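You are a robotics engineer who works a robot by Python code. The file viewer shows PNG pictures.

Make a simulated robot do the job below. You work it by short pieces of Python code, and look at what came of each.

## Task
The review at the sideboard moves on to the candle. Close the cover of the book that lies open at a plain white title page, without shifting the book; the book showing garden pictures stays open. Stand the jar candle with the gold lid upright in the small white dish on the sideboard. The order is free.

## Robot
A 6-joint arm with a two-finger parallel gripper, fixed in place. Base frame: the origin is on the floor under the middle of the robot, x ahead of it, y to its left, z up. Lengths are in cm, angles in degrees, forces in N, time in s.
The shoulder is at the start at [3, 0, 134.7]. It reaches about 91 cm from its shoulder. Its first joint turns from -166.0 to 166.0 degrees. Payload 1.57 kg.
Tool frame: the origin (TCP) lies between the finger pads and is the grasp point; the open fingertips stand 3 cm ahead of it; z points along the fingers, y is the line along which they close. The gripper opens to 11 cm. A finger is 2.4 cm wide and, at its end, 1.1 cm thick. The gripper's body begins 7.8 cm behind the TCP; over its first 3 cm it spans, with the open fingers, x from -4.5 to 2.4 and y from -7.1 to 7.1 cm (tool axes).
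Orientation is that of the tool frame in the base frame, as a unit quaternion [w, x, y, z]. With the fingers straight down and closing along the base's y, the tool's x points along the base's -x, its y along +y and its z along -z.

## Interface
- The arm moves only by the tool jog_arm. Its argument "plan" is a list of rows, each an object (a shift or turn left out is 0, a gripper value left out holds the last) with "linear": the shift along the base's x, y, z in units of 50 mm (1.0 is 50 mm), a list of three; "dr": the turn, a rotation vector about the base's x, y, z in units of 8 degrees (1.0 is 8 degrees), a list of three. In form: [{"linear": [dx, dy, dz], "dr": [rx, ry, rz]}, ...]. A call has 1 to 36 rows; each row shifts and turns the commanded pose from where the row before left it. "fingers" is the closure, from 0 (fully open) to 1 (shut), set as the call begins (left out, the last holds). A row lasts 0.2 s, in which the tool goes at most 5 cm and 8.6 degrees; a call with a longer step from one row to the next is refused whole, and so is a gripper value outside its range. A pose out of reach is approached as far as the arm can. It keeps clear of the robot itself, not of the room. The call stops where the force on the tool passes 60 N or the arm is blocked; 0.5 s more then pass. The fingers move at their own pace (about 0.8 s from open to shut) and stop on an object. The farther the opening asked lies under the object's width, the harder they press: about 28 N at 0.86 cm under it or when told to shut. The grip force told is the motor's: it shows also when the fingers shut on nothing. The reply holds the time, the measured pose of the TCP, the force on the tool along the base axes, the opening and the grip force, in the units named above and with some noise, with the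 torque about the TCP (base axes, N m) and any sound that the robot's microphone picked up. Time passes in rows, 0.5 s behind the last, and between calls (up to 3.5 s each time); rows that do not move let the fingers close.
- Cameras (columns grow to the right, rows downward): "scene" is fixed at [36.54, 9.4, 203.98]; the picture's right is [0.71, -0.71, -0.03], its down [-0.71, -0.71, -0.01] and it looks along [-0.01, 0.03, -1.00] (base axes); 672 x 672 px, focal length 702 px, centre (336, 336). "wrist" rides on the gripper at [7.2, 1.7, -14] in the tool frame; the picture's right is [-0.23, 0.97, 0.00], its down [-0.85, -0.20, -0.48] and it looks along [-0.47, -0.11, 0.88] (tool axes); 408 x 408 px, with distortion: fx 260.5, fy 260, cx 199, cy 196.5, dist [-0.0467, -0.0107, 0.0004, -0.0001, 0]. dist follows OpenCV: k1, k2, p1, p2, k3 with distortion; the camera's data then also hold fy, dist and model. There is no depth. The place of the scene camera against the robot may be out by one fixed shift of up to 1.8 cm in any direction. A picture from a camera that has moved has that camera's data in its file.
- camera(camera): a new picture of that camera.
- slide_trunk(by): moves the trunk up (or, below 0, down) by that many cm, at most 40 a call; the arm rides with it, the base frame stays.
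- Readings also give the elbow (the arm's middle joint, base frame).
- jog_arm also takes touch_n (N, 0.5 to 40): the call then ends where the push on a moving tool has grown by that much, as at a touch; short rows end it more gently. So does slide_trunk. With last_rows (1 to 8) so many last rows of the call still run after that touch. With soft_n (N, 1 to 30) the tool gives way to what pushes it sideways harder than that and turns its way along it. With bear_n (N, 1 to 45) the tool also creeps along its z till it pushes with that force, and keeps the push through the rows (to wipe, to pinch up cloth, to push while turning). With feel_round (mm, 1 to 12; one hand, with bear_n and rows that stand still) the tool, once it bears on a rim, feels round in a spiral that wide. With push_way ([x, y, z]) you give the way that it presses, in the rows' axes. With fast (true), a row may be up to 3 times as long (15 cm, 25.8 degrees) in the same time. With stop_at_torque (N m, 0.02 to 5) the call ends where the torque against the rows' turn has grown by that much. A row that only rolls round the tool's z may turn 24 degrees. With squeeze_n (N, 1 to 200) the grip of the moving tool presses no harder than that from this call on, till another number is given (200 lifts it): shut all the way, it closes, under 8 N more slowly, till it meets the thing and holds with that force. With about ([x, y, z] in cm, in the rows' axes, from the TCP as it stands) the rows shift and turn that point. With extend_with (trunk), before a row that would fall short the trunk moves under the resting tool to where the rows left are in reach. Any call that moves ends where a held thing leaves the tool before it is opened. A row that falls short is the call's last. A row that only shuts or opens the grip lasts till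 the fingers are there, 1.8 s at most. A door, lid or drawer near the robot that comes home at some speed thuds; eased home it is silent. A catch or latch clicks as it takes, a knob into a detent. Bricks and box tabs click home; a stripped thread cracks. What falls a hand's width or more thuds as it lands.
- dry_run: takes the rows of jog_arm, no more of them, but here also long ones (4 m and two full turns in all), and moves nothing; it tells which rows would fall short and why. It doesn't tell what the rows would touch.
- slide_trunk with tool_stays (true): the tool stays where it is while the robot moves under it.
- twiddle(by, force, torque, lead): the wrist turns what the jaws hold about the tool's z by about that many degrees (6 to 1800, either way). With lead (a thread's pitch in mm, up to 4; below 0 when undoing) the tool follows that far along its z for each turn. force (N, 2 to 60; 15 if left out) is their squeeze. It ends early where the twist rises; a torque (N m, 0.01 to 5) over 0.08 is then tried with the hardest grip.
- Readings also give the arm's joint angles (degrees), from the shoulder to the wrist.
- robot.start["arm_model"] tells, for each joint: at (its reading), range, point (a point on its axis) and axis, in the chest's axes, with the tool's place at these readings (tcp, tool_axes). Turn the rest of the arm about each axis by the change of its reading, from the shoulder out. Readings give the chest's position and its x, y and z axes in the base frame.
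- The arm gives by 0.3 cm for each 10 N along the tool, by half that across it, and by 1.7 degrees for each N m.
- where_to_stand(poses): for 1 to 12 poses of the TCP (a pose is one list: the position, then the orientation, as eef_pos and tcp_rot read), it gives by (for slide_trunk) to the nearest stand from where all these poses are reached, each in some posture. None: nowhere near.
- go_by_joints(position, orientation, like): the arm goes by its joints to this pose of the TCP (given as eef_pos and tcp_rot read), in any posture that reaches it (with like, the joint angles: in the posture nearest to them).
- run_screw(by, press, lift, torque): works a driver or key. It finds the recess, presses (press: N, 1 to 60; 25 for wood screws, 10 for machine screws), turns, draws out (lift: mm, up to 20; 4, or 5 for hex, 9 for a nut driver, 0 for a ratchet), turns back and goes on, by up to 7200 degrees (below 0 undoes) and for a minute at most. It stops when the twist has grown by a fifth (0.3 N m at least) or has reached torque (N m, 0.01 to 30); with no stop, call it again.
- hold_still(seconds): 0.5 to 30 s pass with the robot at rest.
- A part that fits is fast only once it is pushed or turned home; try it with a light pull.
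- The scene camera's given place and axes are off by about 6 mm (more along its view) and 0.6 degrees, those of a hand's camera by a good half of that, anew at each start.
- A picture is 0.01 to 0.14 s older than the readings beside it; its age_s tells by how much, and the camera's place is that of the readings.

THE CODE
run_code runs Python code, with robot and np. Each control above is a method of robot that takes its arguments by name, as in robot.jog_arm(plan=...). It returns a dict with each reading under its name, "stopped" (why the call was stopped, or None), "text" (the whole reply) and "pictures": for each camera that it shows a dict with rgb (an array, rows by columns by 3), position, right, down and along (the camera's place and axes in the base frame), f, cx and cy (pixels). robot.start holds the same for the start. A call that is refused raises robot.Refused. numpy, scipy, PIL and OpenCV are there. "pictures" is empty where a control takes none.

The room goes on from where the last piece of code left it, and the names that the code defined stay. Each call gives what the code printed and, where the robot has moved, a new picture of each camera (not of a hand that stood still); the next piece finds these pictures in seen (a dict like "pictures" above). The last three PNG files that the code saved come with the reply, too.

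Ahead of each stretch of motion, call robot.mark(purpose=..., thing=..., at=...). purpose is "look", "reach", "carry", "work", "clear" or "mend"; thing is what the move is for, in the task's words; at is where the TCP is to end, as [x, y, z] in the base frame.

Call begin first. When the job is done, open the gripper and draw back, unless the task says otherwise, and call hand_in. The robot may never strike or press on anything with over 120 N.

Request:
begin()

```text
The code runs in /workdir/runs/start0.
time_s: 0.0
eef_pos: [44.99, -13.82, 139.19]
tcp_rot: [-0.001, 0.001, 1.0, 0.0]
wrist_force: [-0.7, 0.4, -0.2]
moment: [-0.01, 0.01, 0.0]
width: 11.02
grip_force: 0.1
joint angles: [18.4, 15.0, 0.0, 87.6, -27.6, 92.5, -46.0]
elbow: [14.62, -3.8, 167.0]
trunk travel left (down, up): [-34.0, 25.0]
chest position: [0.01, 0.04, 134.68]
chest axes: [[1.0, 0.0004, 0.0], [-0.0004, 1.0, 0.0], [0.0, 0.0, 1.0]]
at 0 s; pictures: scene, wrist
```

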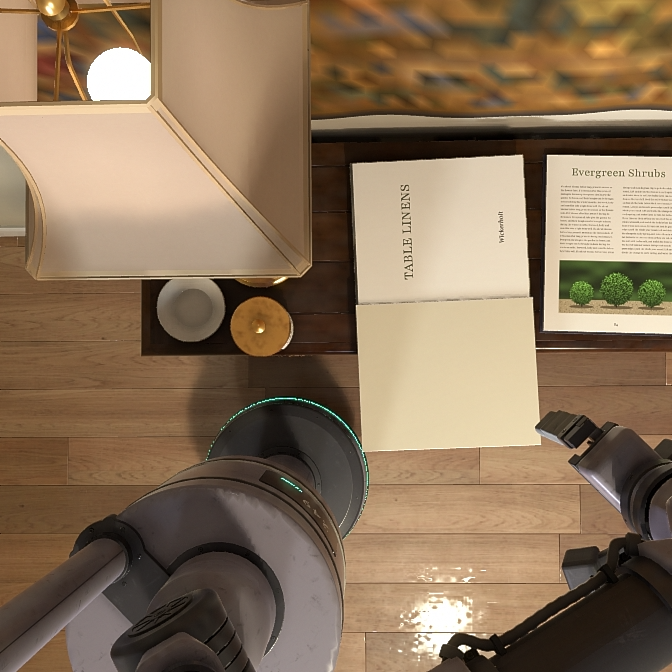

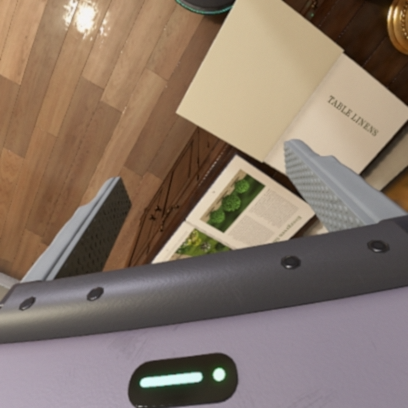

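```python
from PIL import Image
import cv2, pprint
s=robot.start
for k,v in s.items():
    if k!='pictures': print(k, v)
for c,p in s['pictures'].items():
    print(c,{k:(v if k!='rgb' else v.shape) for k,v in p.items()})
S0=s['pictures']['scene']; W0=s['pictures']['wrist']
Image.fromarray(S0['rgb']).resize((1344,1344),Image.LANCZOS).save('s.png')
Image.fromarray(W0['rgb']).resize((1224,1224),Image.LANCZOS).save('w.png')
Image.fromarray(S0['rgb'][240:380,130:330]).resize((1200,840),Image.LANCZOS).save('c.png')
```

```text
stopped None
text time_s: 0.0
eef_pos: [44.99, -13.82, 139.19]
tcp_rot: [-0.001, 0.001, 1.0, 0.0]
wrist_force: [-0.7, 0.4, -0.2]
moment: [-0.01, 0.01, 0.0]
width: 11.02
grip_force: 0.1
joint angles: [18.4, 15.0, 0.0, 87.6, -27.6, 92.5, -46.0]
elbow: [14.62, -3.8, 167.0]
trunk travel left (down, up): [-34.0, 25.0]
chest position: [0.01, 0.04, 134.68]
chest axes: [[1.0, 0.0004, 0.0], [-0.0004, 1.0, 0.0], [0.0, 0.0, 1.0]]
time_s 0.0
eef_pos [44.99, -13.82, 139.19]
tcp_rot [-0.001, 0.001, 1.0, 0.0]
wrist_force [-0.7, 0.4, -0.2]
moment [-0.01, 0.01, 0.0]
width 11.02
grip_force 0.1
joint angles [18.4, 15.0, 0.0, 87.6, -27.6, 92.5, -46.0]
elbow [14.62, -3.8, 167.0]
trunk travel left (down, up) [-34.0, 25.0]
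chest position [0.01, 0.04, 134.68]
chest axes [[1.0, 0.0004, 0.0], [-0.0004, 1.0, 0.0], [0.0, 0.0, 1.0]]
arm_model {'at': [18.37, 14.96, 0.0, 87.55, -27.58, 92.55, -45.97], 'range': [[-164.0, 164.0], [-84.0, 118.0], [0.0, 0.0], [2.0, 147.0], [-164.0, 164.0], [-164.0, 164.0], [-172.0, 172.0]], 'point': [[3.0, 0.0, -16.19], [3.0, 0.0, 0.0], [5.52, -0.84, 9.95], [14.75, -3.9, 32.22], [24.9, -7.27, 33.58], [44.86, -13.9, 28.92], [44.86, -13.9, 21.92]], 'axis': [[0.0, 0.0, -1.0], [0.3152, 0.949, 0.0], [0.0, 0.0, 0.0], [0.3152, 0.949, 0.0], [0.9265, -0.3077, -0.2166], [0.6229, 0.6019, -0.4998], [0.0003, 0.0003, -1.0]], 'slides': [False, False, False, False, False, False, False], 'tcp': [44.86, -13.89, 4.62], 'tool_axes': [[-1.0, 0.0002, -0.0003], [0.0002, 1.0, 0.0003], [0.0003, 0.0003, -1.0]]}
scene {'position': array([ 36.54,   9.4 , 203.98]), 'right': array([ 0.7071, -0.7065, -0.0304]), 'down': array([-0.707 , -0.7071, -0.0113]), 'along': array([-0.0135,  0.0295, -0.9995]), 'f': 702.3, 'cx': 336.0, 'cy': 336.0, 'age_s': 0.096, 'rgb': (672, 672, 3)}
wrist {'position': array([ 37.83, -12.18, 153.38]), 'right': array([2.278e-01, 9.737e-01, 6.000e-04]), 'down': array([ 0.8552, -0.2003,  0.478 ]), 'along': array([ 0.4656, -0.1084, -0.8784]), 'f': 260.5, 'cx': 199.0, 'cy': 196.5, 'fy': 260.0, 'dist': array([-0.0467, -0.0107,  0.0004, -0.0001,  0.    ]), 'model': 'radial', 'age_s': 0.102, 'rgb': (408, 408, 3)}
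at 0 s; pictures: s.png, w.png, c.png
```

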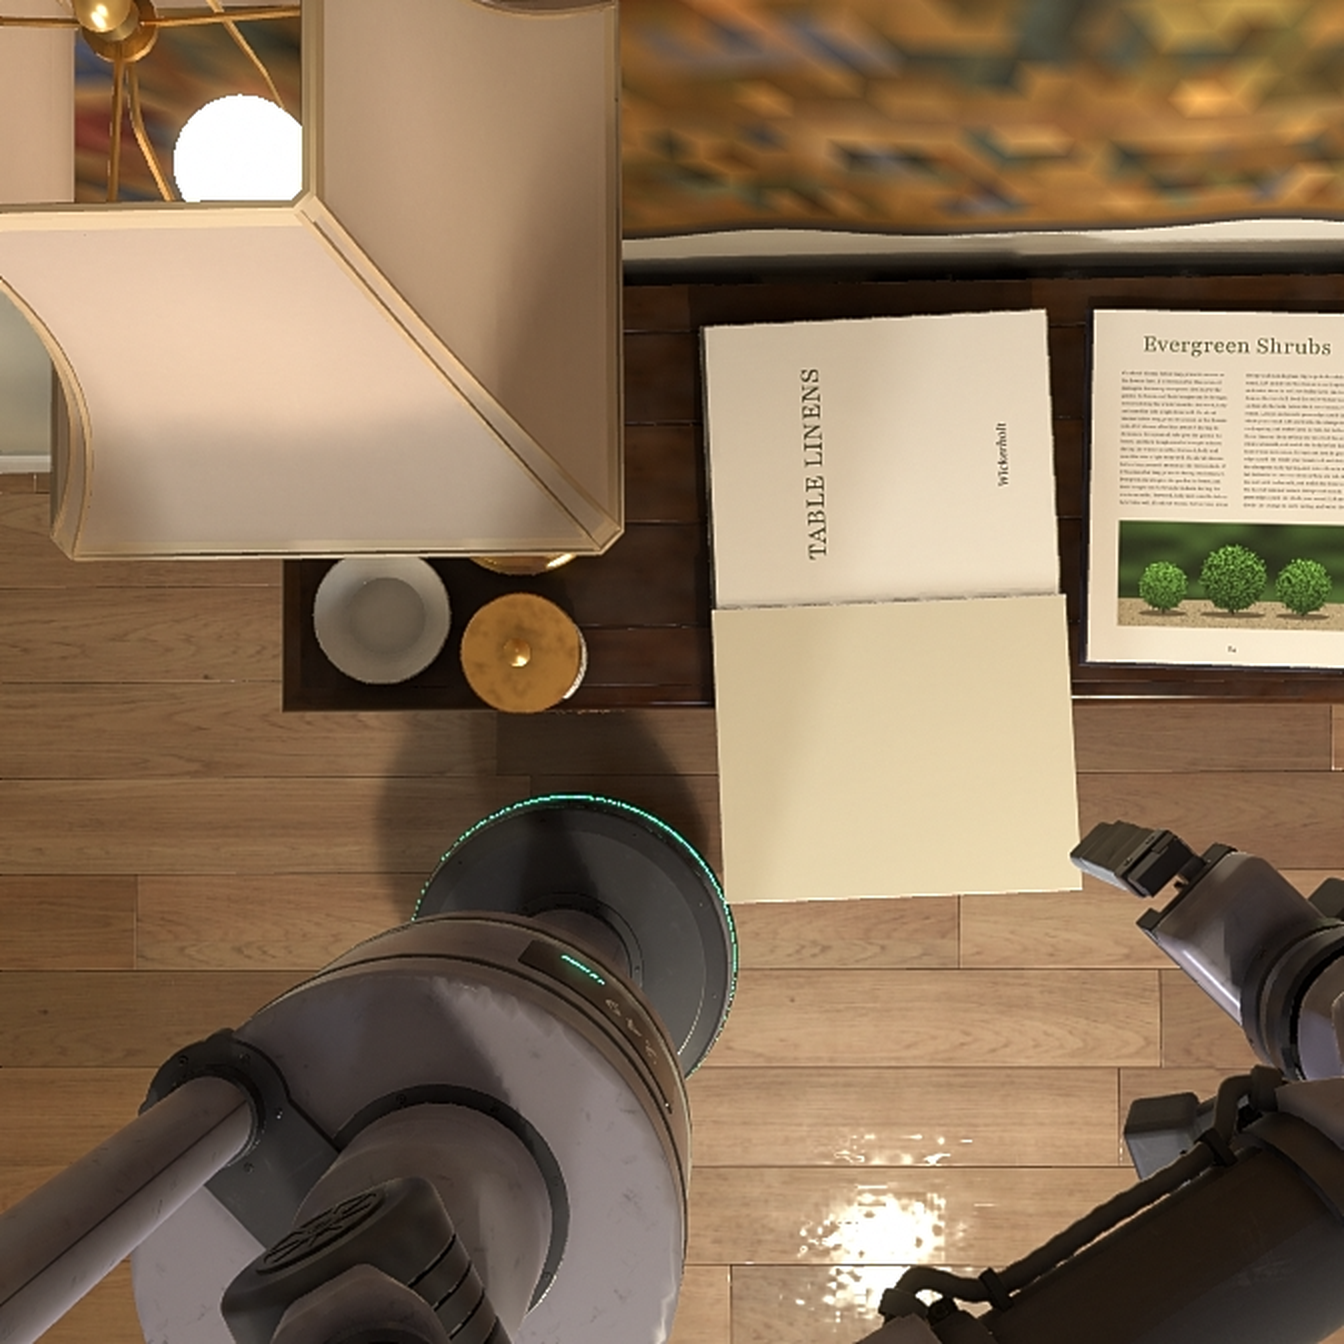

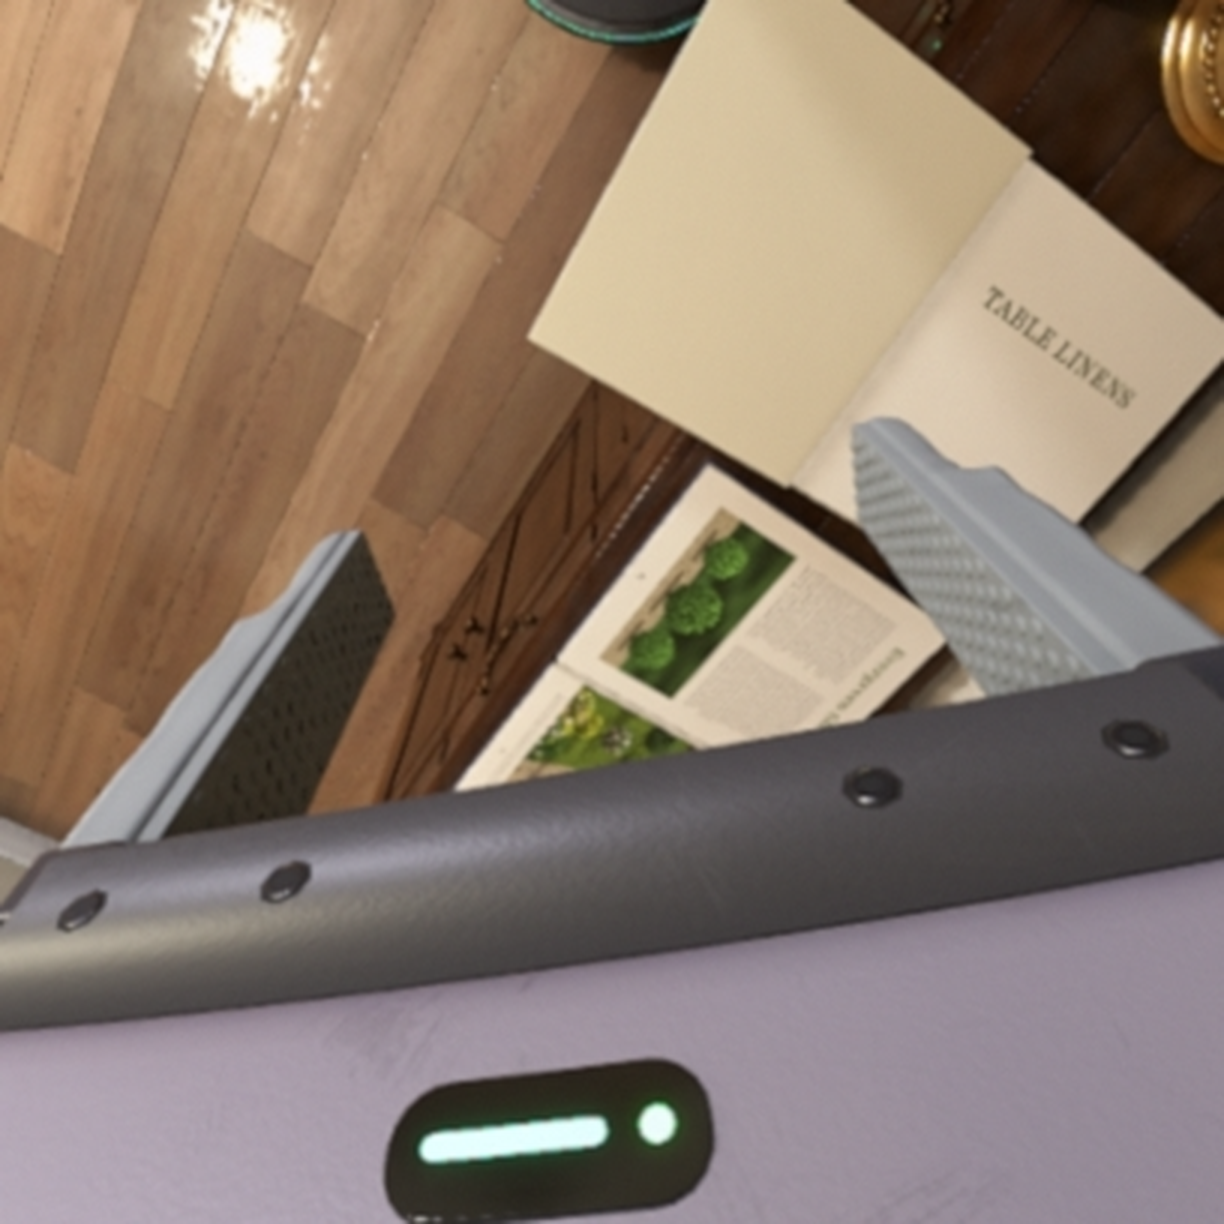

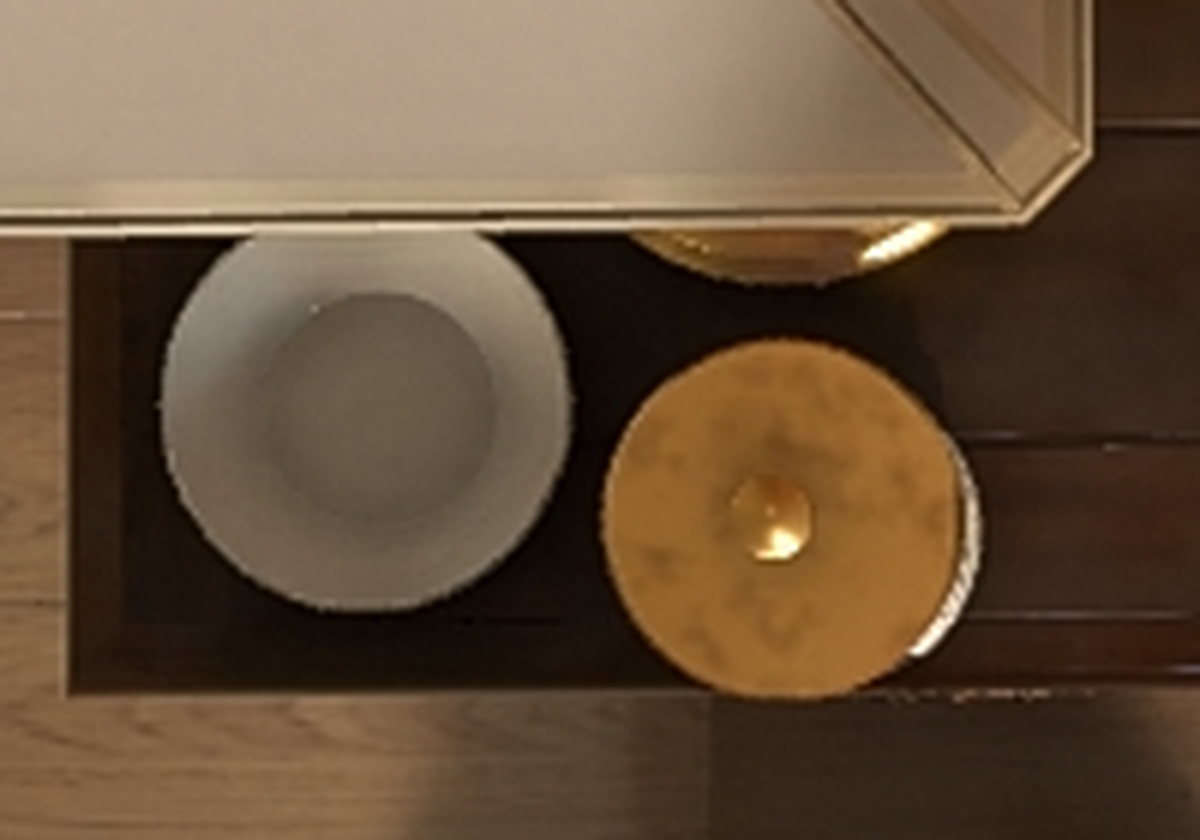

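```python
from scipy.spatial.transform import Rotation as Rot, Slerp
np.set_printoptions(precision=2,suppress=True)
def ray(p,px):
    if 'dist' in p:
        K=np.array([[p['f'],0,p['cx']],[0,p['fy'],p['cy']],[0,0,1]])
        n=cv2.undistortPoints(np.array([[px]],float),K,np.array(p['dist']))[0,0]
    else: n=np.array([(px[0]-p['cx'])/p['f'],(px[1]-p['cy'])/p['f']])
    d=n[0]*np.array(p['right'])+n[1]*np.array(p['down'])+np.array(p['along'])
    return np.array(p['position']),d/np.linalg.norm(d)
def proj(p,X):
    X=np.atleast_2d(X)-p['position']
    c=np.stack([X@p['right'],X@p['down'],X@p['along']],1)
    K=np.array([[p['f'],0,p['cx']],[0,p.get('fy',p['f']),p['cy']],[0,0,1]])
    return cv2.projectPoints(c,np.zeros(3),np.zeros(3),K,np.array(p.get('dist',np.zeros(5)),float))[0][:,0]
def tri(*obs):
    A=np.zeros((3,3));b=np.zeros(3);R=[]
    for p,px in obs:
        o,d=ray(p,px);M=np.eye(3)-np.outer(d,d);A+=M;b+=M@o;R.append((o,M))
    X=np.linalg.solve(A,b)
    return X,[round(float(np.linalg.norm(M@(X-o))),2) for o,M in R]
def onz(p,px,z):
    o,d=ray(p,px);return o+d*(z-o[2])/d[2]
q=np.sqrt(.5)
B=np.array([[q,q,0],[-q,q,0],[0,0,1]])  # columns u,v,z in base
def toS(X): return np.array(X)@B
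def toB(X): return np.array(X)@B.T
pairs={'cover nr':((1082,888),(528,338)),'spine l':((712,610),(1032,152)),'spine r':((1066,594),(787,487)),'g ll':((1087,661),(708,464)),'g tl':((1094,310),(946,642)),'gp1':((1120,521),(797,557)),'gp2':((1116,625),(723,508)),'T':((817,555),(992,297)),'S':((810,374),(1125,398))}
for k,(a,b) in pairs.items():
    X,e=tri((S0,np.array(a)/2),(W0,np.array(b)/3));print(k,X,toS(X),e)
print(toS(s['eef_pos']),toS(S0['position']))
print(proj(S0,[[44.99,-13.82+5.5,136.19],[44.99,-13.82+6.6,136.19],[0,0,0]])*2)
```

```text
cover nr [ 44.75 -17.6  109.  ] [ 44.09  19.19 109.  ] [0.33, 0.33]
spine l [ 41.34  13.46 101.62] [ 19.71  38.75 101.62] [0.93, 0.93]
spine r [ 59.21  -3.73 103.38] [ 44.51  39.23 103.38] [0.35, 0.35]
g ll [ 57.35  -8.56 100.84] [ 46.61  34.5  100.84] [0.32, 0.32]
g tl [77.    8.68 99.31] [48.31 60.58 99.31] [1.0, 1.0]
gp1 [ 66.41  -3.13 100.31] [ 49.17  44.74 100.31] [0.31, 0.31]
gp2 [ 60.5   -8.08 101.75] [ 48.49  37.06 101.75] [0.35, 0.35]
T [ 49.36  10.75 102.16] [ 27.3   42.5  102.16] [0.81, 0.81]
S [ 58.44  20.47 101.1 ] [ 26.85  55.79 101.1 ] [0.74, 0.74]
[ 41.58  22.04 139.19] [ 19.19  32.48 203.98]
[[1102.15  825.22]
 [1085.69  808.88]
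 [ 582.56  911.4 ]]
at 0 s; pictures: none, as the robot has not moved
```

```python
from scipy.optimize import least_squares
AM=s['arm_model'];AT=np.array(AM['at']);PT=np.array(AM['point']);AX=np.array(AM['axis']);RG=np.array(AM['range'])
IDX=[0,1,3,4,5,6]
def fk(j,cz=134.68):
    R=np.eye(3);t=np.zeros(3);pts=[]
    for i in IDX:
        pts.append(R@PT[i]+t)
        Ri=Rot.from_rotvec(AX[i]/np.linalg.norm(AX[i])*np.radians(j[i]-AT[i])).as_matrix()
        t=t+R@(PT[i]-Ri@PT[i]);R=R@Ri
    o=np.array([0,0,cz])
    return R@np.array(AM['tcp'])+t+o,R@np.array(AM['tool_axes']).T,np.array(pts)+o
def ik(P,R,j0,cz=134.68):
    def f(x):
        j=np.zeros(7);j[IDX]=x;p,r,_=fk(j,cz)
        return np.r_[p-P,30*Rot.from_matrix(r@R.T).as_rotvec()]
    x0=np.clip(np.array(j0,float)[IDX],RG[IDX,0]+.1,RG[IDX,1]-.1)
    r=least_squares(f,x0,bounds=(RG[IDX,0],RG[IDX,1]));j=np.zeros(7);j[IDX]=r.x
    return j,np.linalg.norm(r.fun)
def q2R(qq): return Rot.from_quat([qq[1],qq[2],qq[3],qq[0]]).as_matrix()
def R2q(R): x=Rot.from_matrix(R).as_quat();return [x[3],x[0],x[1],x[2]]
def toolR(phi,a,roll):
    # sideboard frame: phi from +v toward -u, a below level, roll 0 = camera on top
    p,a_=np.radians([phi,a]);z=np.array([-np.sin(p)*np.cos(a_),np.cos(p)*np.cos(a_),-np.sin(a_)])
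    x=np.array([-np.sin(p)*np.sin(a_),np.cos(p)*np.sin(a_),np.cos(a_)])
    return B@np.stack([x,np.cross(z,x),z],1)@Rot.from_euler('z',roll,degrees=True).as_matrix()
def line(P0,R0,P1,R1,step=3.,dstep=7.,ease=True):
    ang=np.degrees(Rot.from_matrix(R1@R0.T).magnitude())
    n=int(np.ceil(max(np.linalg.norm(np.array(P1)-P0)/step,ang/dstep,1)))
    w=np.ones(n)
    if ease and n>=3: w=np.r_[.5,np.ones(n-1),.5]
    ts=np.clip(np.cumsum(w)/w.sum(),0,1);sl=Slerp([0,1],Rot.from_matrix([R0,R1]))
    return [(P0+(np.array(P1)-P0)*t,sl(t).as_matrix()) for t in ts]
def rows(P0,R0,path):
    out=[]
    for P,R in path:
        out.append({'linear':((P-P0)/5).tolist(),'dr':(np.degrees(Rot.from_matrix(R@R0.T).as_rotvec())/8).tolist()});P0,R0=P,R
    return out
def pose(r): return np.array(r['eef_pos']),q2R(r['tcp_rot'])
def check(path,j,cz,every=2):
    for i,(P,R) in enumerate(path):
        j,e=ik(P,R,j,cz);pts=fk(j,cz)[2]
        if i%every==0 or i==len(path)-1 or e>.1: print(i,toS(P),j.round(0),round(e,2),'elb',toS(pts[2]).round(0),'wr',toS(pts[4]).round(0))
    return j
last=s;P0,R0=pose(s)
G=toB([6,36.3,105])
for roll in (0,180):
    R1=toolR(45,45,roll);P1=G-18*R1[:,2]
    path=line(P0,R0,P1,R1)+line(P1,R1,G,R1)+line(G,R1,toB([-5,39,107]),R1)
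    print(roll,len(path));check(path,s['joint angles'],134.68,3)
    print(robot.dry_run(plan=rows(P0,R0,path[1::2]))['text'])
```

```text
0 29
0 [ 40.7   22.22 138.47] [ 18.  15.   0.  89. -27.  93. -43.] 0.0 elb [ 13.   8. 167.] wr [ 41.  22. 163.]
3 [ 35.38  23.27 134.18] [ 17.  15.   0.  97. -20.  91. -26.] 0.0 elb [ 13.   8. 167.] wr [ 40.  22. 158.]
6 [ 30.06  24.32 129.89] [ 17.  15.   0. 108.  -9.  86. -12.] 0.0 elb [ 13.   8. 167.] wr [ 38.  22. 153.]
9 [ 24.75  25.37 125.6 ] [ 17.  16.   0. 119.   5.  77.  -0.] 0.0 elb [ 14.   8. 167.] wr [ 36.  20. 147.]
12 [ 19.43  26.42 121.3 ] [ 18.  19.   0. 132.  24.  67.   5.] 0.0 elb [ 15.   9. 166.] wr [ 32.  17. 140.]
15 [ 15.    27.3  117.73] [ 18.  23.   0. 143.  45.  59.   2.] 0.0 elb [ 17.  10. 165.] wr [ 27.  15. 135.]
18 [ 11.79  30.51 113.18] [  8.  32.   0. 144.  64.  53.  -9.] 0.0 elb [ 19.  15. 162.] wr [ 24.  18. 130.]
21 [  7.93  34.37 107.73] [ -3.  44.   0. 142.  85.  53. -22.] 0.0 elb [ 20.  22. 157.] wr [ 20.  22. 125.]
24 [  4.62  36.64 105.25] [-12.  49.   0. 140.  96.  56. -27.] 0.0 elb [ 18.  26. 154.] wr [ 17.  24. 122.]
27 [ -3.62  38.66 106.75] [-30.  46.   0. 144. 112.  59. -27.] 0.0 elb [  9.  29. 156.] wr [  9.  27. 124.]
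28 [ -5.  39. 107.] [-34.  46.   0. 144. 115.  60. -27.] 0.0 elb [  8.  29. 156.] wr [  7.  27. 124.]
every row is in reach
180 29
0 [ 40.7   22.22 138.47] [ 18.  14.   0.  91. -25.  89. -48.] 0.0 elb [ 13.   7. 167.] wr [ 41.  22. 163.]
3 [ 35.38  23.27 134.18] [ 19.   7.   0. 109.  -8.  73. -65.] 0.0 elb [  9.   5. 168.] wr [ 36.  19. 158.]
6 [ 30.06  24.32 129.89] [ 21.   4.   0. 123.   9.  63. -91.] 0.0 elb [  8.   5. 169.] wr [ 33.  16. 153.]
9 [ 24.75  25.37 125.6 ] [  21.    7.    0.  133.   25.   59. -121.] 0.0 elb [  9.   5. 168.] wr [ 30.  15. 147.]
12 [ 19.43  26.42 121.3 ] [  20.   14.    0.  140.   37.   59. -153.] 0.0 elb [ 13.   7. 167.] wr [ 29.  14. 140.]
14 [ 15.89  27.12 118.44] [  18.   21.    0.  142.   43.   59. -172.] 0.35 elb [ 16.   9. 165.] wr [ 28.  15. 136.]
15 [ 15.    27.3  117.73] [  16.   22.    0.  141.   42.   59. -172.] 1.47 elb [ 16.  10. 165.] wr [ 27.  16. 136.]
16 [ 14.36  27.94 116.82] [  14.   23.    0.  141.   44.   58. -172.] 1.8 elb [ 16.  11. 165.] wr [ 27.  17. 135.]
17 [ 13.07  29.23 115.  ] [  10.   26.    0.  141.   49.   55. -172.] 2.51 elb [ 17.  13. 164.] wr [ 26.  19. 134.]
18 [ 11.79  30.51 113.18] [   5.   29.    0.  140.   54.   53. -172.] 3.24 elb [ 17.  15. 163.] wr [ 25.  21. 133.]
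19 [ 10.5   31.8  111.36] [   1.   32.    0.  139.   59.   51. -172.] 3.96 elb [ 17.  17. 162.] wr [ 24.  23. 131.]
20 [  9.21  33.09 109.55] [  -3.   35.    0.  137.   63.   49. -172.] 4.64 elb [ 17.  19. 161.] wr [ 23.  25. 130.]
21 [  7.93  34.37 107.73] [  -6.   39.    0.  135.   67.   48. -172.] 5.25 elb [ 17.  21. 159.] wr [ 22.  27. 128.]
22 [  6.64  35.66 105.91] [ -10.   42.    0.  132.   70.   47. -172.] 5.79 elb [ 17.  23. 158.] wr [ 21.  29. 127.]
23 [  6.   36.3 105. ] [ -12.   44.    0.  131.   72.   47. -172.] 6.02 elb [ 17.  24. 157.] wr [ 20.  30. 126.]
24 [  4.62  36.64 105.25] [ -14.   43.    0.  132.   75.   46. -172.] 6.1 elb [ 15.  25. 157.] wr [ 19.  30. 126.]
25 [  1.87  37.31 105.75] [ -20.   42.    0.  133.   81.   46. -172.] 6.18 elb [ 13.  25. 158.] wr [ 16.  31. 127.]
26 [ -0.88  37.99 106.25] [ -25.   40.    0.  135.   87.   45. -172.] 6.15 elb [ 11.  26. 159.] wr [ 13.  32. 127.]
27 [ -3.62  38.66 106.75] [ -31.   39.    0.  136.   93.   44. -172.] 6.02 elb [  8.  26. 159.] wr [ 10.  32. 128.]
28 [ -5.  39. 107.] [ -34.   38.    0.  136.   96.   43. -172.] 5.91 elb [  7.  26. 159.] wr [  8.  32. 128.]
would fall short: row 8, 9, 10, 11, 12, 13, 14 (row 8: joint 6 at its end (1 is at the shoulder); short by 1.3 cm and 4.0 degrees; another posture of the arm reaches the last pose; with extend_with the robot looks for a place from which the rows are in reach)
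at 0 s; pictures: scene, wrist
```

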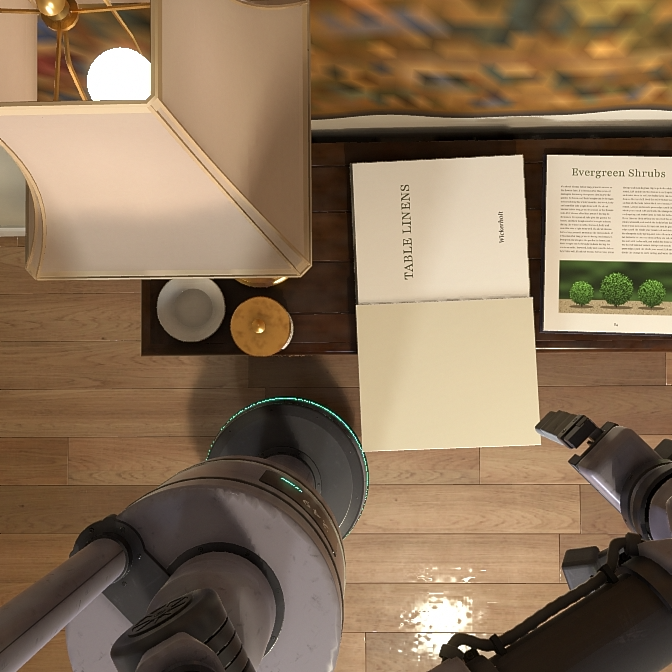

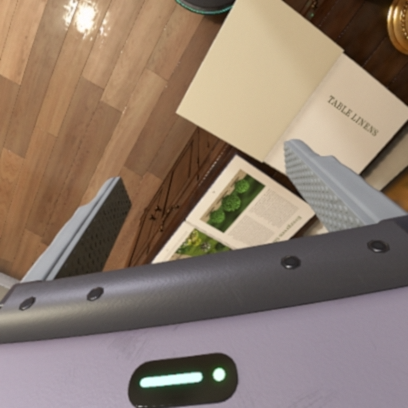

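```python
CMD=[P0.copy(),R0.copy()]
def go(path,**kw):
    global last
    last=robot.jog_arm(plan=rows(CMD[0],CMD[1],path),**kw)
    if last['stopped']: CMD[:]=pose(last)
    else: CMD[:]=path[-1]
    print(last['text']);print('S',toS(last['eef_pos']),'cmd',toS(CMD[0]),'stopped',last['stopped'])
    return last
def big(p,name,k=3,box=None,gamma=1):
    a=p['rgb'] if box is None else p['rgb'][box[1]:box[3],box[0]:box[2]]
    a=(255*(a/255.)**gamma).astype(np.uint8)
    Image.fromarray(a).resize((a.shape[1]*k,a.shape[0]*k),Image.LANCZOS).save(name)
R1=toolR(50,45,0);P1=toB([23,26,124])
path=line(P0,R0,P1,R1);check(path,s['joint angles'],134.68,4)
robot.mark(purpose='reach',thing='jar candle with the gold lid',at=P1.tolist())
r=go(path);W1=r['pictures']['wrist'];S1=r['pictures']['scene']
big(W1,'w.png',gamma=.8)
```

```text
0 [ 40.92  22.18 138.65] [ 18.  16.   0.  88. -27.  94. -43.] 0.0 elb [ 13.   8. 167.] wr [ 42.  22. 163.]
4 [ 35.61  23.31 134.31] [ 18.  18.   0.  94. -20.  97. -24.] 0.0 elb [ 15.   8. 166.] wr [ 42.  22. 158.]
8 [ 30.3   24.44 129.97] [ 20.  19.   0. 105.  -6.  93.  -7.] 0.0 elb [ 15.   8. 166.] wr [ 41.  20. 151.]
12 [ 24.99  25.58 125.63] [ 23.  20.   0. 119.  12.  83.   6.] 0.0 elb [ 16.   8. 166.] wr [ 38.  16. 144.]
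14 [ 23.  26. 124.] [ 24.  21.   0. 125.  20.  79.  10.] 0.0 elb [ 17.   8. 165.] wr [ 36.  15. 141.]
time_s: 3.5
eef_pos: [34.38, 2.09, 124.08]
tcp_rot: [-0.281, 0.623, 0.683, 0.258]
wrist_force: [-0.3, 0.4, -0.9]
moment: [0.03, 0.02, 0.01]
width: 11.02
grip_force: 0.1
joint angles: [24.4, 20.6, 0.0, 125.4, 19.6, 78.9, 9.4]
elbow: [17.13, -6.33, 165.62]
joints allow a turn about the tool's z of: [160.0, -180.0]
trunk travel left (down, up): [-34.0, 25.0]
chest position: [0.02, 0.03, 134.69]
chest axes: [[1.0, 0.0, -0.0001], [0.0, 1.0, 0.0], [0.0001, 0.0, 1.0]]
S [ 22.83  25.79 124.08] cmd [ 23.  26. 124.] stopped None
Traceback (most recent call last):
  File "code4", line 17, in <module>
    r=go(path);W1=r['pictures']['wrist'];S1=r['pictures']['scene']
                  ~~~~~~~~~~~~~^^^^^^^^^
KeyError: 'wrist'
at 4 s; pictures: scene, wrist
```

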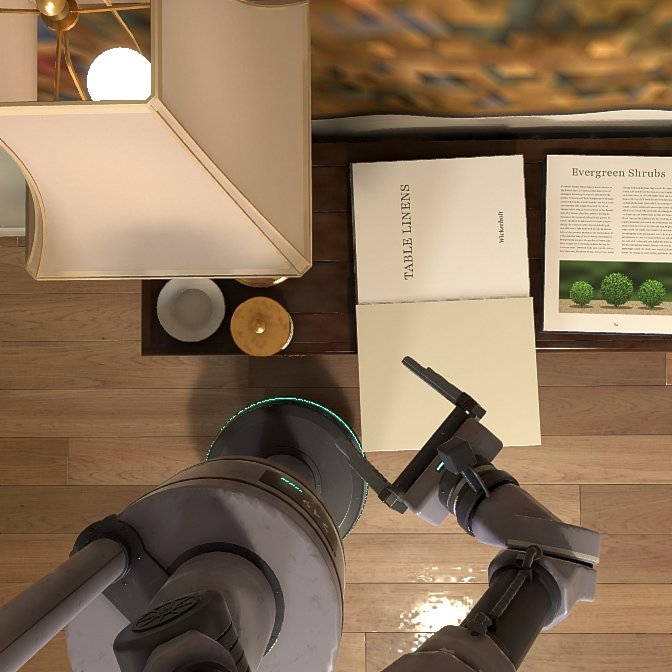

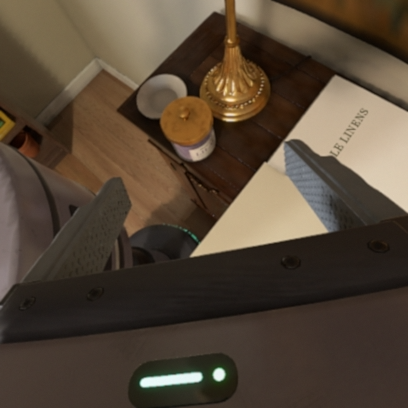

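```python
def shot(c,n=4):
    ps=[robot.camera(camera=c)['pictures'][c] for _ in range(n)]
    p=dict(ps[-1]);p['rgb']=np.mean([x['rgb'] for x in ps],0).round().astype(np.uint8)
    for k in('position','right','down','along'): p[k]=np.mean([x[k] for x in ps],0)
    return p
W1=shot('wrist');S1=shot('scene');L1=last
print({k:v for k,v in W1.items() if k!='rgb'})
big(W1,'w.png',gamma=.8);big(W1,'c.png',8,(120,30,280,180),.7);big(S1,'s.png',5,(310,330,530,550),.7)
```

```text
{'position': array([ 36.58,  -2.49, 139.14]), 'right': array([ 0.98, -0.07, -0.16]), 'down': array([-0.11, -0.96, -0.26]), 'along': array([-0.13,  0.28, -0.95]), 'f': 260.5, 'cx': 199.0, 'cy': 196.5, 'fy': 260.0, 'dist': array([-0.05, -0.01,  0.  , -0.  ,  0.  ]), 'model': 'radial', 'age_s': 0.112}
at 4 s; pictures: w.png, c.png, s.png
```

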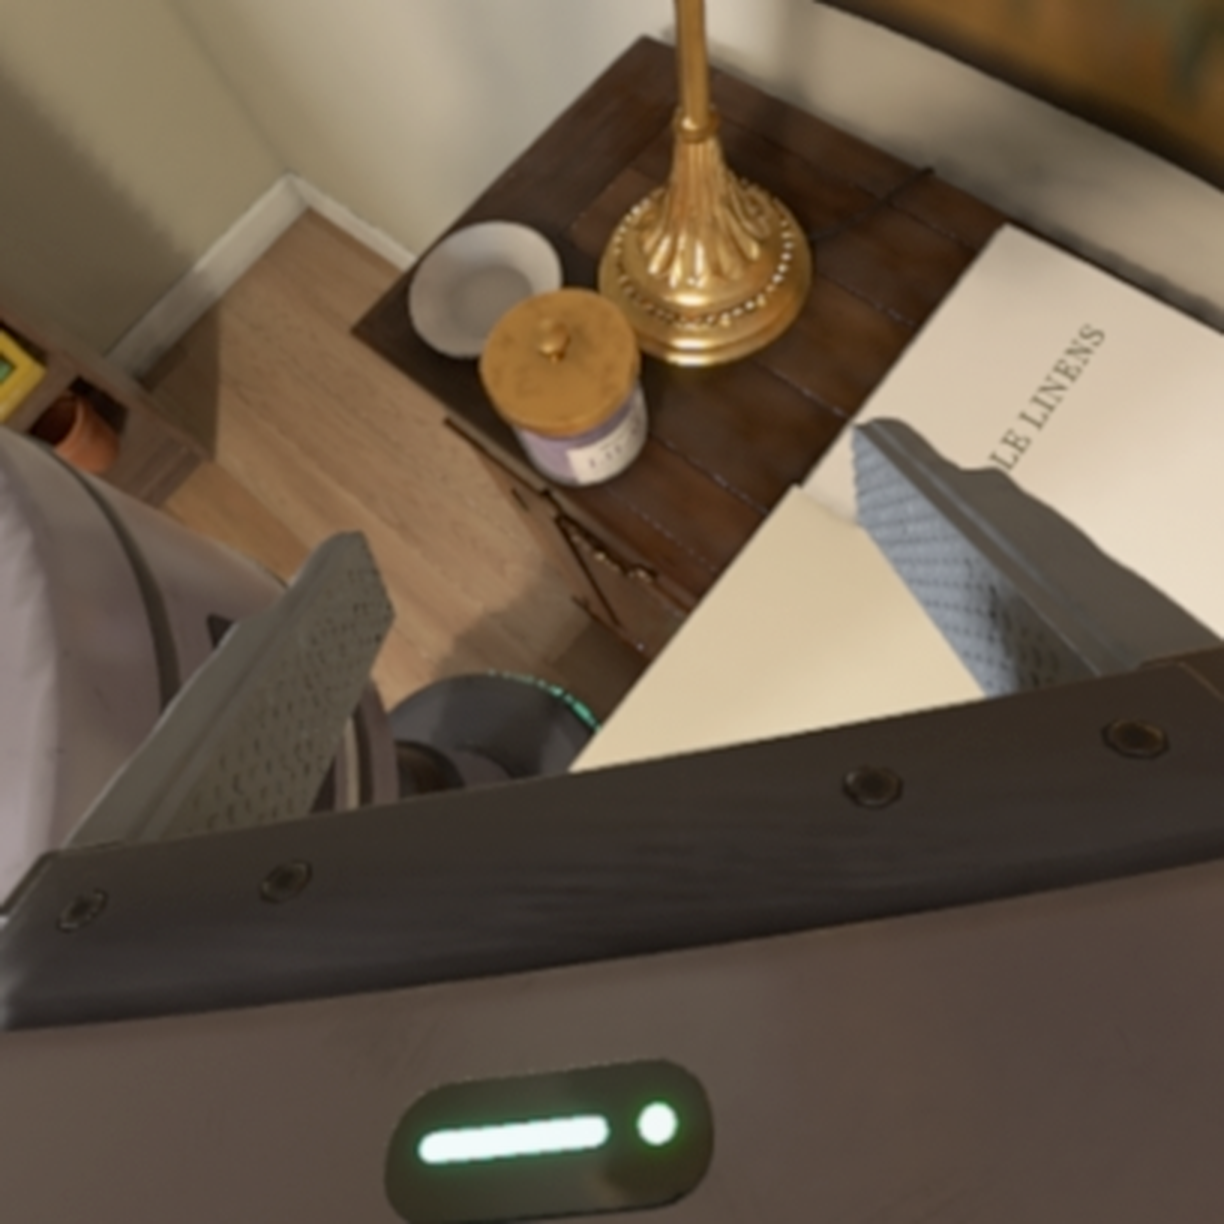

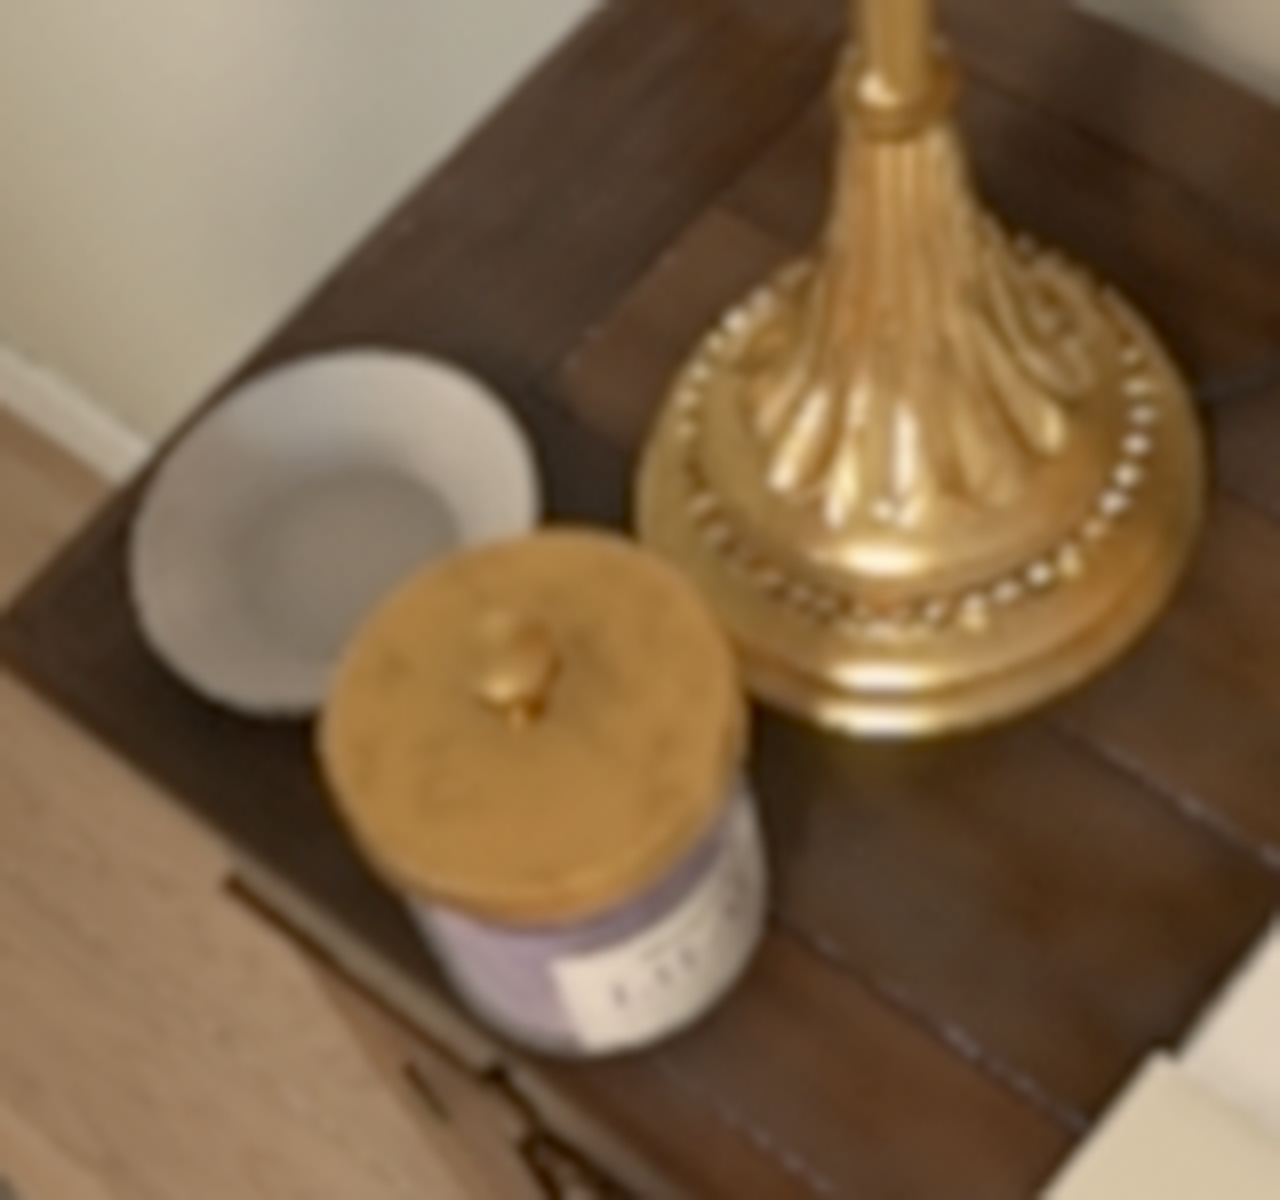

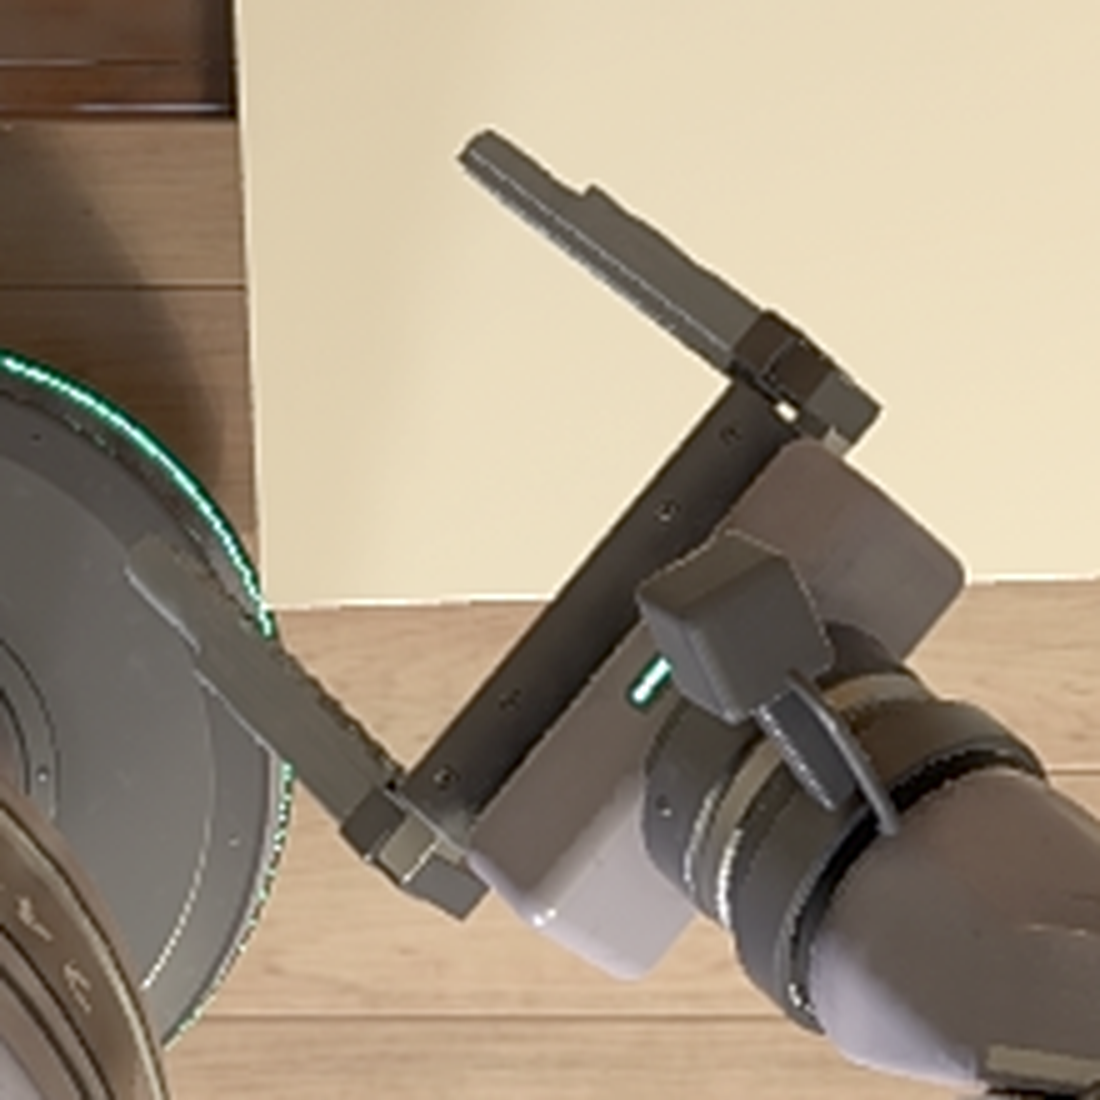

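```python
TP={'0':pose(s),'1':pose(L1)}
PIC={'S':S0,'W0':W0,'W1':W1}
def sc(x,k): return np.array(x,float)/k
OBS={k:{'S':sc(a,2),'W0':sc(b,3)} for k,(a,b) in pairs.items()}
OBS['spine l']['W1']=np.array([120+1158/8,30+1050/8])
OBS['S']['W1']=sc((1093,335),3)
OBS['page tl']={'S':sc((704,326),2),'W1':sc((1005,224),3)}
OBS['sb corner']={'S':sc((283,712),2),'W1':sc((352,331),3)}
OBS['knob']={'S':np.array([130+770/6,240+518/6]),'W1':np.array([120+513/8,30+660/8])}
TOOLOBS=[('1',1,np.array([310+458/5,330+157/5])),('1',-1,np.array([310+160/5,330+535/5]))]
def corr(name,p,x,T=None):
    p=dict(p)
    if name=='S': dp=x[:3];R=Rot.from_rotvec(np.radians(x[3:6])).as_matrix()
    else:
        Rt=(T or TP[name[1:]])[1];dp=Rt@x[6:9];R=Rot.from_rotvec(Rt@np.radians(x[9:12])).as_matrix()
    p['position']=p['position']+dp
    for k in('right','down','along'):p[k]=R@p[k]
    return p
def BA():
    keys=list(OBS);X0=[tri(*[(PIC[c],px) for c,px in OBS[k].items()])[0] for k in keys]
    def f(x):
        C={c:corr(c,PIC[c],x) for c in PIC};r=[x[:3]/1.2,x[3:6]/.5,x[6:9]/.3,x[9:12]/.3]
        for i,k in enumerate(keys):
            for c,px in OBS[k].items(): r.append((proj(C[c],x[12+3*i:15+3*i])[0]-px)/.7)
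        for t,sg,px in TOOLOBS:
            P,R=TP[t];r.append((proj(C['S'],P+R@[.8,5.51*sg,3])[0]-px)/1.5)
        P,R=TP['0'];r.append((proj(C['S'],P+R@[0,6.5,3])[0]-sc((1086,839),2))/2)
        P,R=TP['1']
        r.append((proj(C['W1'],P+R@[0,5.51,3])[0]-sc((855,472),3))/2)
        r.append((proj(C['W1'],P+R@[0,-5.51,3])[0]-sc((378,570),3))/2)
        return np.concatenate(r)
    res=least_squares(f,np.r_[np.zeros(12),np.ravel(X0)]);x=res.x
    print('scene',x[:6],'wrist',x[6:12],'rms',np.sqrt(np.mean(res.fun**2)),res.fun[-10:])
    for i,k in enumerate(keys):print(k,toS(x[12+3*i:15+3*i]))
    return x[:12],{c:corr(c,PIC[c],x) for c in PIC}
XC,C=BA()
```

```text
scene [ 0.26  0.8   0.6   0.23 -0.62 -0.72] wrist [-0.12 -0.44  0.25  0.05  0.38 -0.47] rms 0.7327609602635574 [-0.19  1.48 -0.22 -0.    0.22 -1.   -1.8   0.54  1.01 -0.11]
cover nr [46.52 19.11 98.83]
spine l [19.2  40.33 97.28]
spine r [45.92 41.12 97.79]
g ll [48.4  36.14 94.14]
g tl [49.63 63.67 94.34]
gp1 [50.93 46.97 94.82]
gp2 [50.34 38.86 95.5 ]
T [27.27 44.41 97.5 ]
S [26.89 58.37 96.9 ]
page tl [18.8  62.3  96.71]
sb corner [-15.79  32.92  91.  ]
knob [  5.    37.06 103.08]
at 4 s; pictures: none, as the robot has not moved
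```

```python
def w1(l): return [np.array([120+x/8,30+y/8]) for x,y in l]
def s6(l): return [np.array([130+x/6,240+y/6]) for x,y in l]
def circ(obs,x0,fixz=None):
    def f(x):
        z=x[2] if fixz is None else fixz
        return [np.linalg.norm(toS(onz(C[c],px,z))[:2]-x[:2])-x[3] for c,l in obs for px in l]+[1e-4*(x[2]-x0[2])]
    r=least_squares(f,x0);return r.x,np.abs(r.fun).max().round(2)
lidS=('S',s6([(602,518),(780,339),(955,515),(785,699),(655,392),(905,645),(655,645)]))
lidW=('W1',w1([(318,740),(350,640),(450,555),(570,527),(680,570),(735,680),(690,790),(520,880),(390,850)]))
dishS=('S',s6([(162,405),(572,405),(370,611),(225,552),(515,550),(235,245),(500,245)]))
dishW=('W1',w1([(130,560),(180,435),(370,349),(490,395),(539,500),(180,675),(280,716)]))
dbS=('S',s6([(378,292),(496,410),(378,526),(262,410)]));dbW=('W1',w1([(360,473),(455,530),(240,565),(275,500),(310,635)]))
print('lid',circ([lidS,lidW],[5,37,101,4]));print('dish',circ([dishS,dishW],[-7,40,95,5]));print('dishb',circ([dbS,dbW],[-7,40,93,3]))
jb=[('W1',w1([(470,1005),(530,1045),(600,1052),(680,1020),(740,960),(767,890)])),('S',s6([(985,520),(975,585),(975,470)]))]
for z in(91,92,93,94):print('jar bottom',circ(jb,[5,37,z,4],z))
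lb=[('W1',w1([(637,500),(760,700),(880,738),(1050,700),(1170,590),(1205,470)])),('S',s6([(630,233),(790,287),(948,230)]))]
print('lamp',circ(lb,[5,50,93.5,7],93.5))
for z in (140,145,150):print(z,[toS(onz(C['S'],sc(p,2),z)) for p in[(55,540),(622,535),(340,555)]])
for cz in(134.7,126,120,114):
  for phi in (50,60):
    print(cz,phi);R=toolR(phi,45,0)
    check([(toB([5,37,97.5])-13*R[:,2],R),(toB([5,37,97.5]),R),(toB([-7.5,40,102]),R)],last['joint angles'],cz,1)
```

```text
lid (array([  4.99,  37.07, 101.6 ,   4.34]), np.float64(0.17))
dish (array([-6.73, 40.39, 94.87,  5.49]), np.float64(0.2))
dishb (array([-6.7 , 40.43, 93.58,  2.94]), np.float64(0.4))
jar bottom (array([ 4.59, 37.49, 91.  ,  4.21]), np.float64(0.47))
jar bottom (array([ 4.8 , 37.3 , 92.  ,  4.23]), np.float64(0.29))
jar bottom (array([ 5.03, 37.09, 93.  ,  4.24]), np.float64(0.13))
jar bottom (array([ 5.28, 36.85, 94.  ,  4.24]), np.float64(0.17))
lamp (array([ 4.27, 50.61, 93.5 ,  7.16]), np.float64(0.17))
140 [array([-11.53,  41.18, 140.  ]), array([ 14.93,  41.02, 140.  ]), array([  1.83,  40.29, 140.  ])]
145 [array([ -9.18,  40.56, 145.  ]), array([ 15.23,  40.42, 145.  ]), array([  3.15,  39.74, 145.  ])]
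150 [array([ -6.84,  39.95, 150.  ]), array([ 15.53,  39.81, 150.  ]), array([  4.46,  39.19, 150.  ])]
134.7 50
0 [ 12.04  31.09 106.69] [  7.  46.   0. 137.  67.  52. -18.] 0.0 elb [ 24.  19. 156.] wr [ 25.  20. 124.]
1 [ 5.  37.  97.5] [-11.  64.   0. 129.  94.  56. -33.] 0.0 elb [ 20.  29. 146.] wr [ 18.  26. 115.]
2 [ -7.5  40.  102. ] [-37.  56.   0. 137. 115.  62. -30.] 0.0 elb [  6.  32. 151.] wr [  6.  29. 119.]
134.7 60
0 [ 12.96  32.4  106.69] [  5.  47.   0. 128.  52.  54.  -9.] 0.0 elb [ 23.  20. 155.] wr [ 28.  24. 124.]
1 [ 5.  37.  97.5] [-11.  64.   0. 124.  80.  52. -25.] 0.0 elb [ 20.  29. 147.] wr [ 20.  28. 115.]
2 [ -7.5  40.  102. ] [-35.  56.   0. 132. 102.  56. -25.] 0.0 elb [  7.  32. 151.] wr [  7.  31. 119.]
126 50
0 [ 12.04  31.09 106.69] [  7.  29.   0. 140.  53.  56.  -1.] 0.0 elb [ 18.  14. 154.] wr [ 25.  20. 124.]
1 [ 5.  37.  97.5] [-11.  47.   0. 137.  87.  53. -21.] 0.0 elb [ 18.  25. 147.] wr [ 18.  26. 115.]
2 [ -7.5  40.  102. ] [-37.  38.   0. 143. 109.  53. -15.] 0.0 elb [  5.  26. 151.] wr [  6.  29. 119.]
126 60
0 [ 12.96  32.4  106.69] [  5.  32.   0. 132.  41.  61.   3.] 0.0 elb [ 18.  16. 153.] wr [ 28.  24. 124.]
1 [ 5.  37.  97.5] [-11.  48.   0. 132.  72.  52. -13.] 0.0 elb [ 18.  25. 146.] wr [ 20.  28. 115.]
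2 [ -7.5  40.  102. ] [-35.  39.   0. 138.  93.  51.  -9.] 0.0 elb [  6.  26. 151.] wr [  7.  31. 119.]
120 50
0 [ 12.04  31.09 106.69] [  7.  17.   0. 140.  42.  63.  11.] 0.0 elb [ 13.  10. 152.] wr [ 25.  20. 124.]
1 [ 5.  37.  97.5] [-11.  35.   0. 141.  78.  52.  -8.] 0.0 elb [ 15.  21. 146.] wr [ 18.  26. 115.]
2 [ -7.5  40.  102. ] [-37.  25.   0. 145. 100.  47.   2.] 0.0 elb [  4.  20. 150.] wr [  6.  29. 119.]
120 60
0 [ 12.96  32.4  106.69] [  5.  22.   0. 131.  32.  69.  11.] 0.0 elb [ 14.  13. 151.] wr [ 28.  24. 124.]
1 [ 5.  37.  97.5] [-11.  36.   0. 135.  63.  54.  -2.] 0.0 elb [ 15.  21. 145.] wr [ 20.  28. 115.]
2 [ -7.5  40.  102. ] [-35.  27.   0. 140.  83.  49.   7.] 0.0 elb [  5.  20. 149.] wr [  7.  31. 119.]
114 50
0 [ 12.04  31.09 106.69] [  7.   7.   0. 137.  33.  71.  21.] 0.0 elb [  8.   7. 148.] wr [ 25.  20. 124.]
1 [ 5.  37.  97.5] [-11.  23.   0. 142.  66.  53.   8.] 0.0 elb [ 11.  16. 144.] wr [ 18.  26. 115.]
2 [ -7.5  40.  102. ] [-37.  12.   0. 144.  85.  43.  23.] 0.0 elb [  4.  13. 147.] wr [  6.  29. 119.]
114 60
0 [ 12.96  32.4  106.69] [  5.  13.   0. 129.  25.  78.  17.] 0.0 elb [ 11.   9. 147.] wr [ 28.  24. 124.]
1 [ 5.  37.  97.5] [-11.  25.   0. 136.  53.  58.  10.] 0.0 elb [ 12.  17. 143.] wr [ 20.  28. 115.]
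2 [ -7.5  40.  102. ] [-35.  15.   0. 139.  69.  49.  25.] 0.0 elb [  4.  15. 146.] wr [  7.  31. 119.]
at 4 s; pictures: none, as the robot has not moved
```

```python
RG_=toolR(55,45,0);G=toB([5,37.05,97.5]);P2=G-12*RG_[:,2]
robot.mark(purpose='reach',thing='jar candle with the gold lid',at=P2.tolist())
last=robot.slide_trunk(by=-12);print(last['text']);CMD[0]=CMD[0]+[0,0,-12]
W2=shot('wrist',1);TP['2']=pose(last);PIC['W2']=W2
go(line(CMD[0],CMD[1],P2,RG_,2.5))
W3=shot('wrist');S3=shot('scene',2);TP['3']=pose(last);PIC['W3']=W3
big(W2,'w2.png',gamma=.8);big(W3,'w3.png',gamma=.8);big(S3,'s.png',4,(130,230,450,500),.7)
```

```text
time_s: 5.5
eef_pos: [34.41, 2.07, 112.18]
tcp_rot: [-0.281, 0.623, 0.683, 0.258]
wrist_force: [-0.6, 0.6, 0.0]
moment: [-0.02, -0.03, -0.01]
width: 11.02
grip_force: 0.0
joint angles: [24.4, 20.5, 0.0, 125.4, 19.5, 78.9, 9.5]
elbow: [16.83, -6.2, 153.46]
trunk travel left (down, up): [-22.0, 37.0]
chest position: [0.09, -0.09, 122.74]
chest axes: [[1.0, 0.0, -0.0002], [0.0, 1.0, 0.0001], [0.0002, -0.0001, 1.0]]
time_s: 7.4
eef_pos: [31.01, 14.29, 105.97]
tcp_rot: [-0.292, 0.595, 0.708, 0.243]
wrist_force: [-0.1, -0.4, 0.1]
moment: [0.0, 0.0, 0.0]
width: 11.02
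grip_force: 0.2
joint angles: [4.8, 24.8, 0.0, 137.0, 43.8, 60.5, 6.5]
elbow: [20.39, -1.2, 152.42]
joints allow a turn about the tool's z of: [160.0, -170.0]
trunk travel left (down, up): [-22.0, 37.0]
chest position: [0.05, -0.1, 122.73]
chest axes: [[1.0, 0.0, 0.0002], [0.0, 1.0, 0.0001], [-0.0002, -0.0001, 1.0]]
S [ 11.82  32.03 105.97] cmd [ 11.95  32.18 105.99] stopped None
at 7 s; pictures: scene, wrist, w2.png, w3.png, s.png
```

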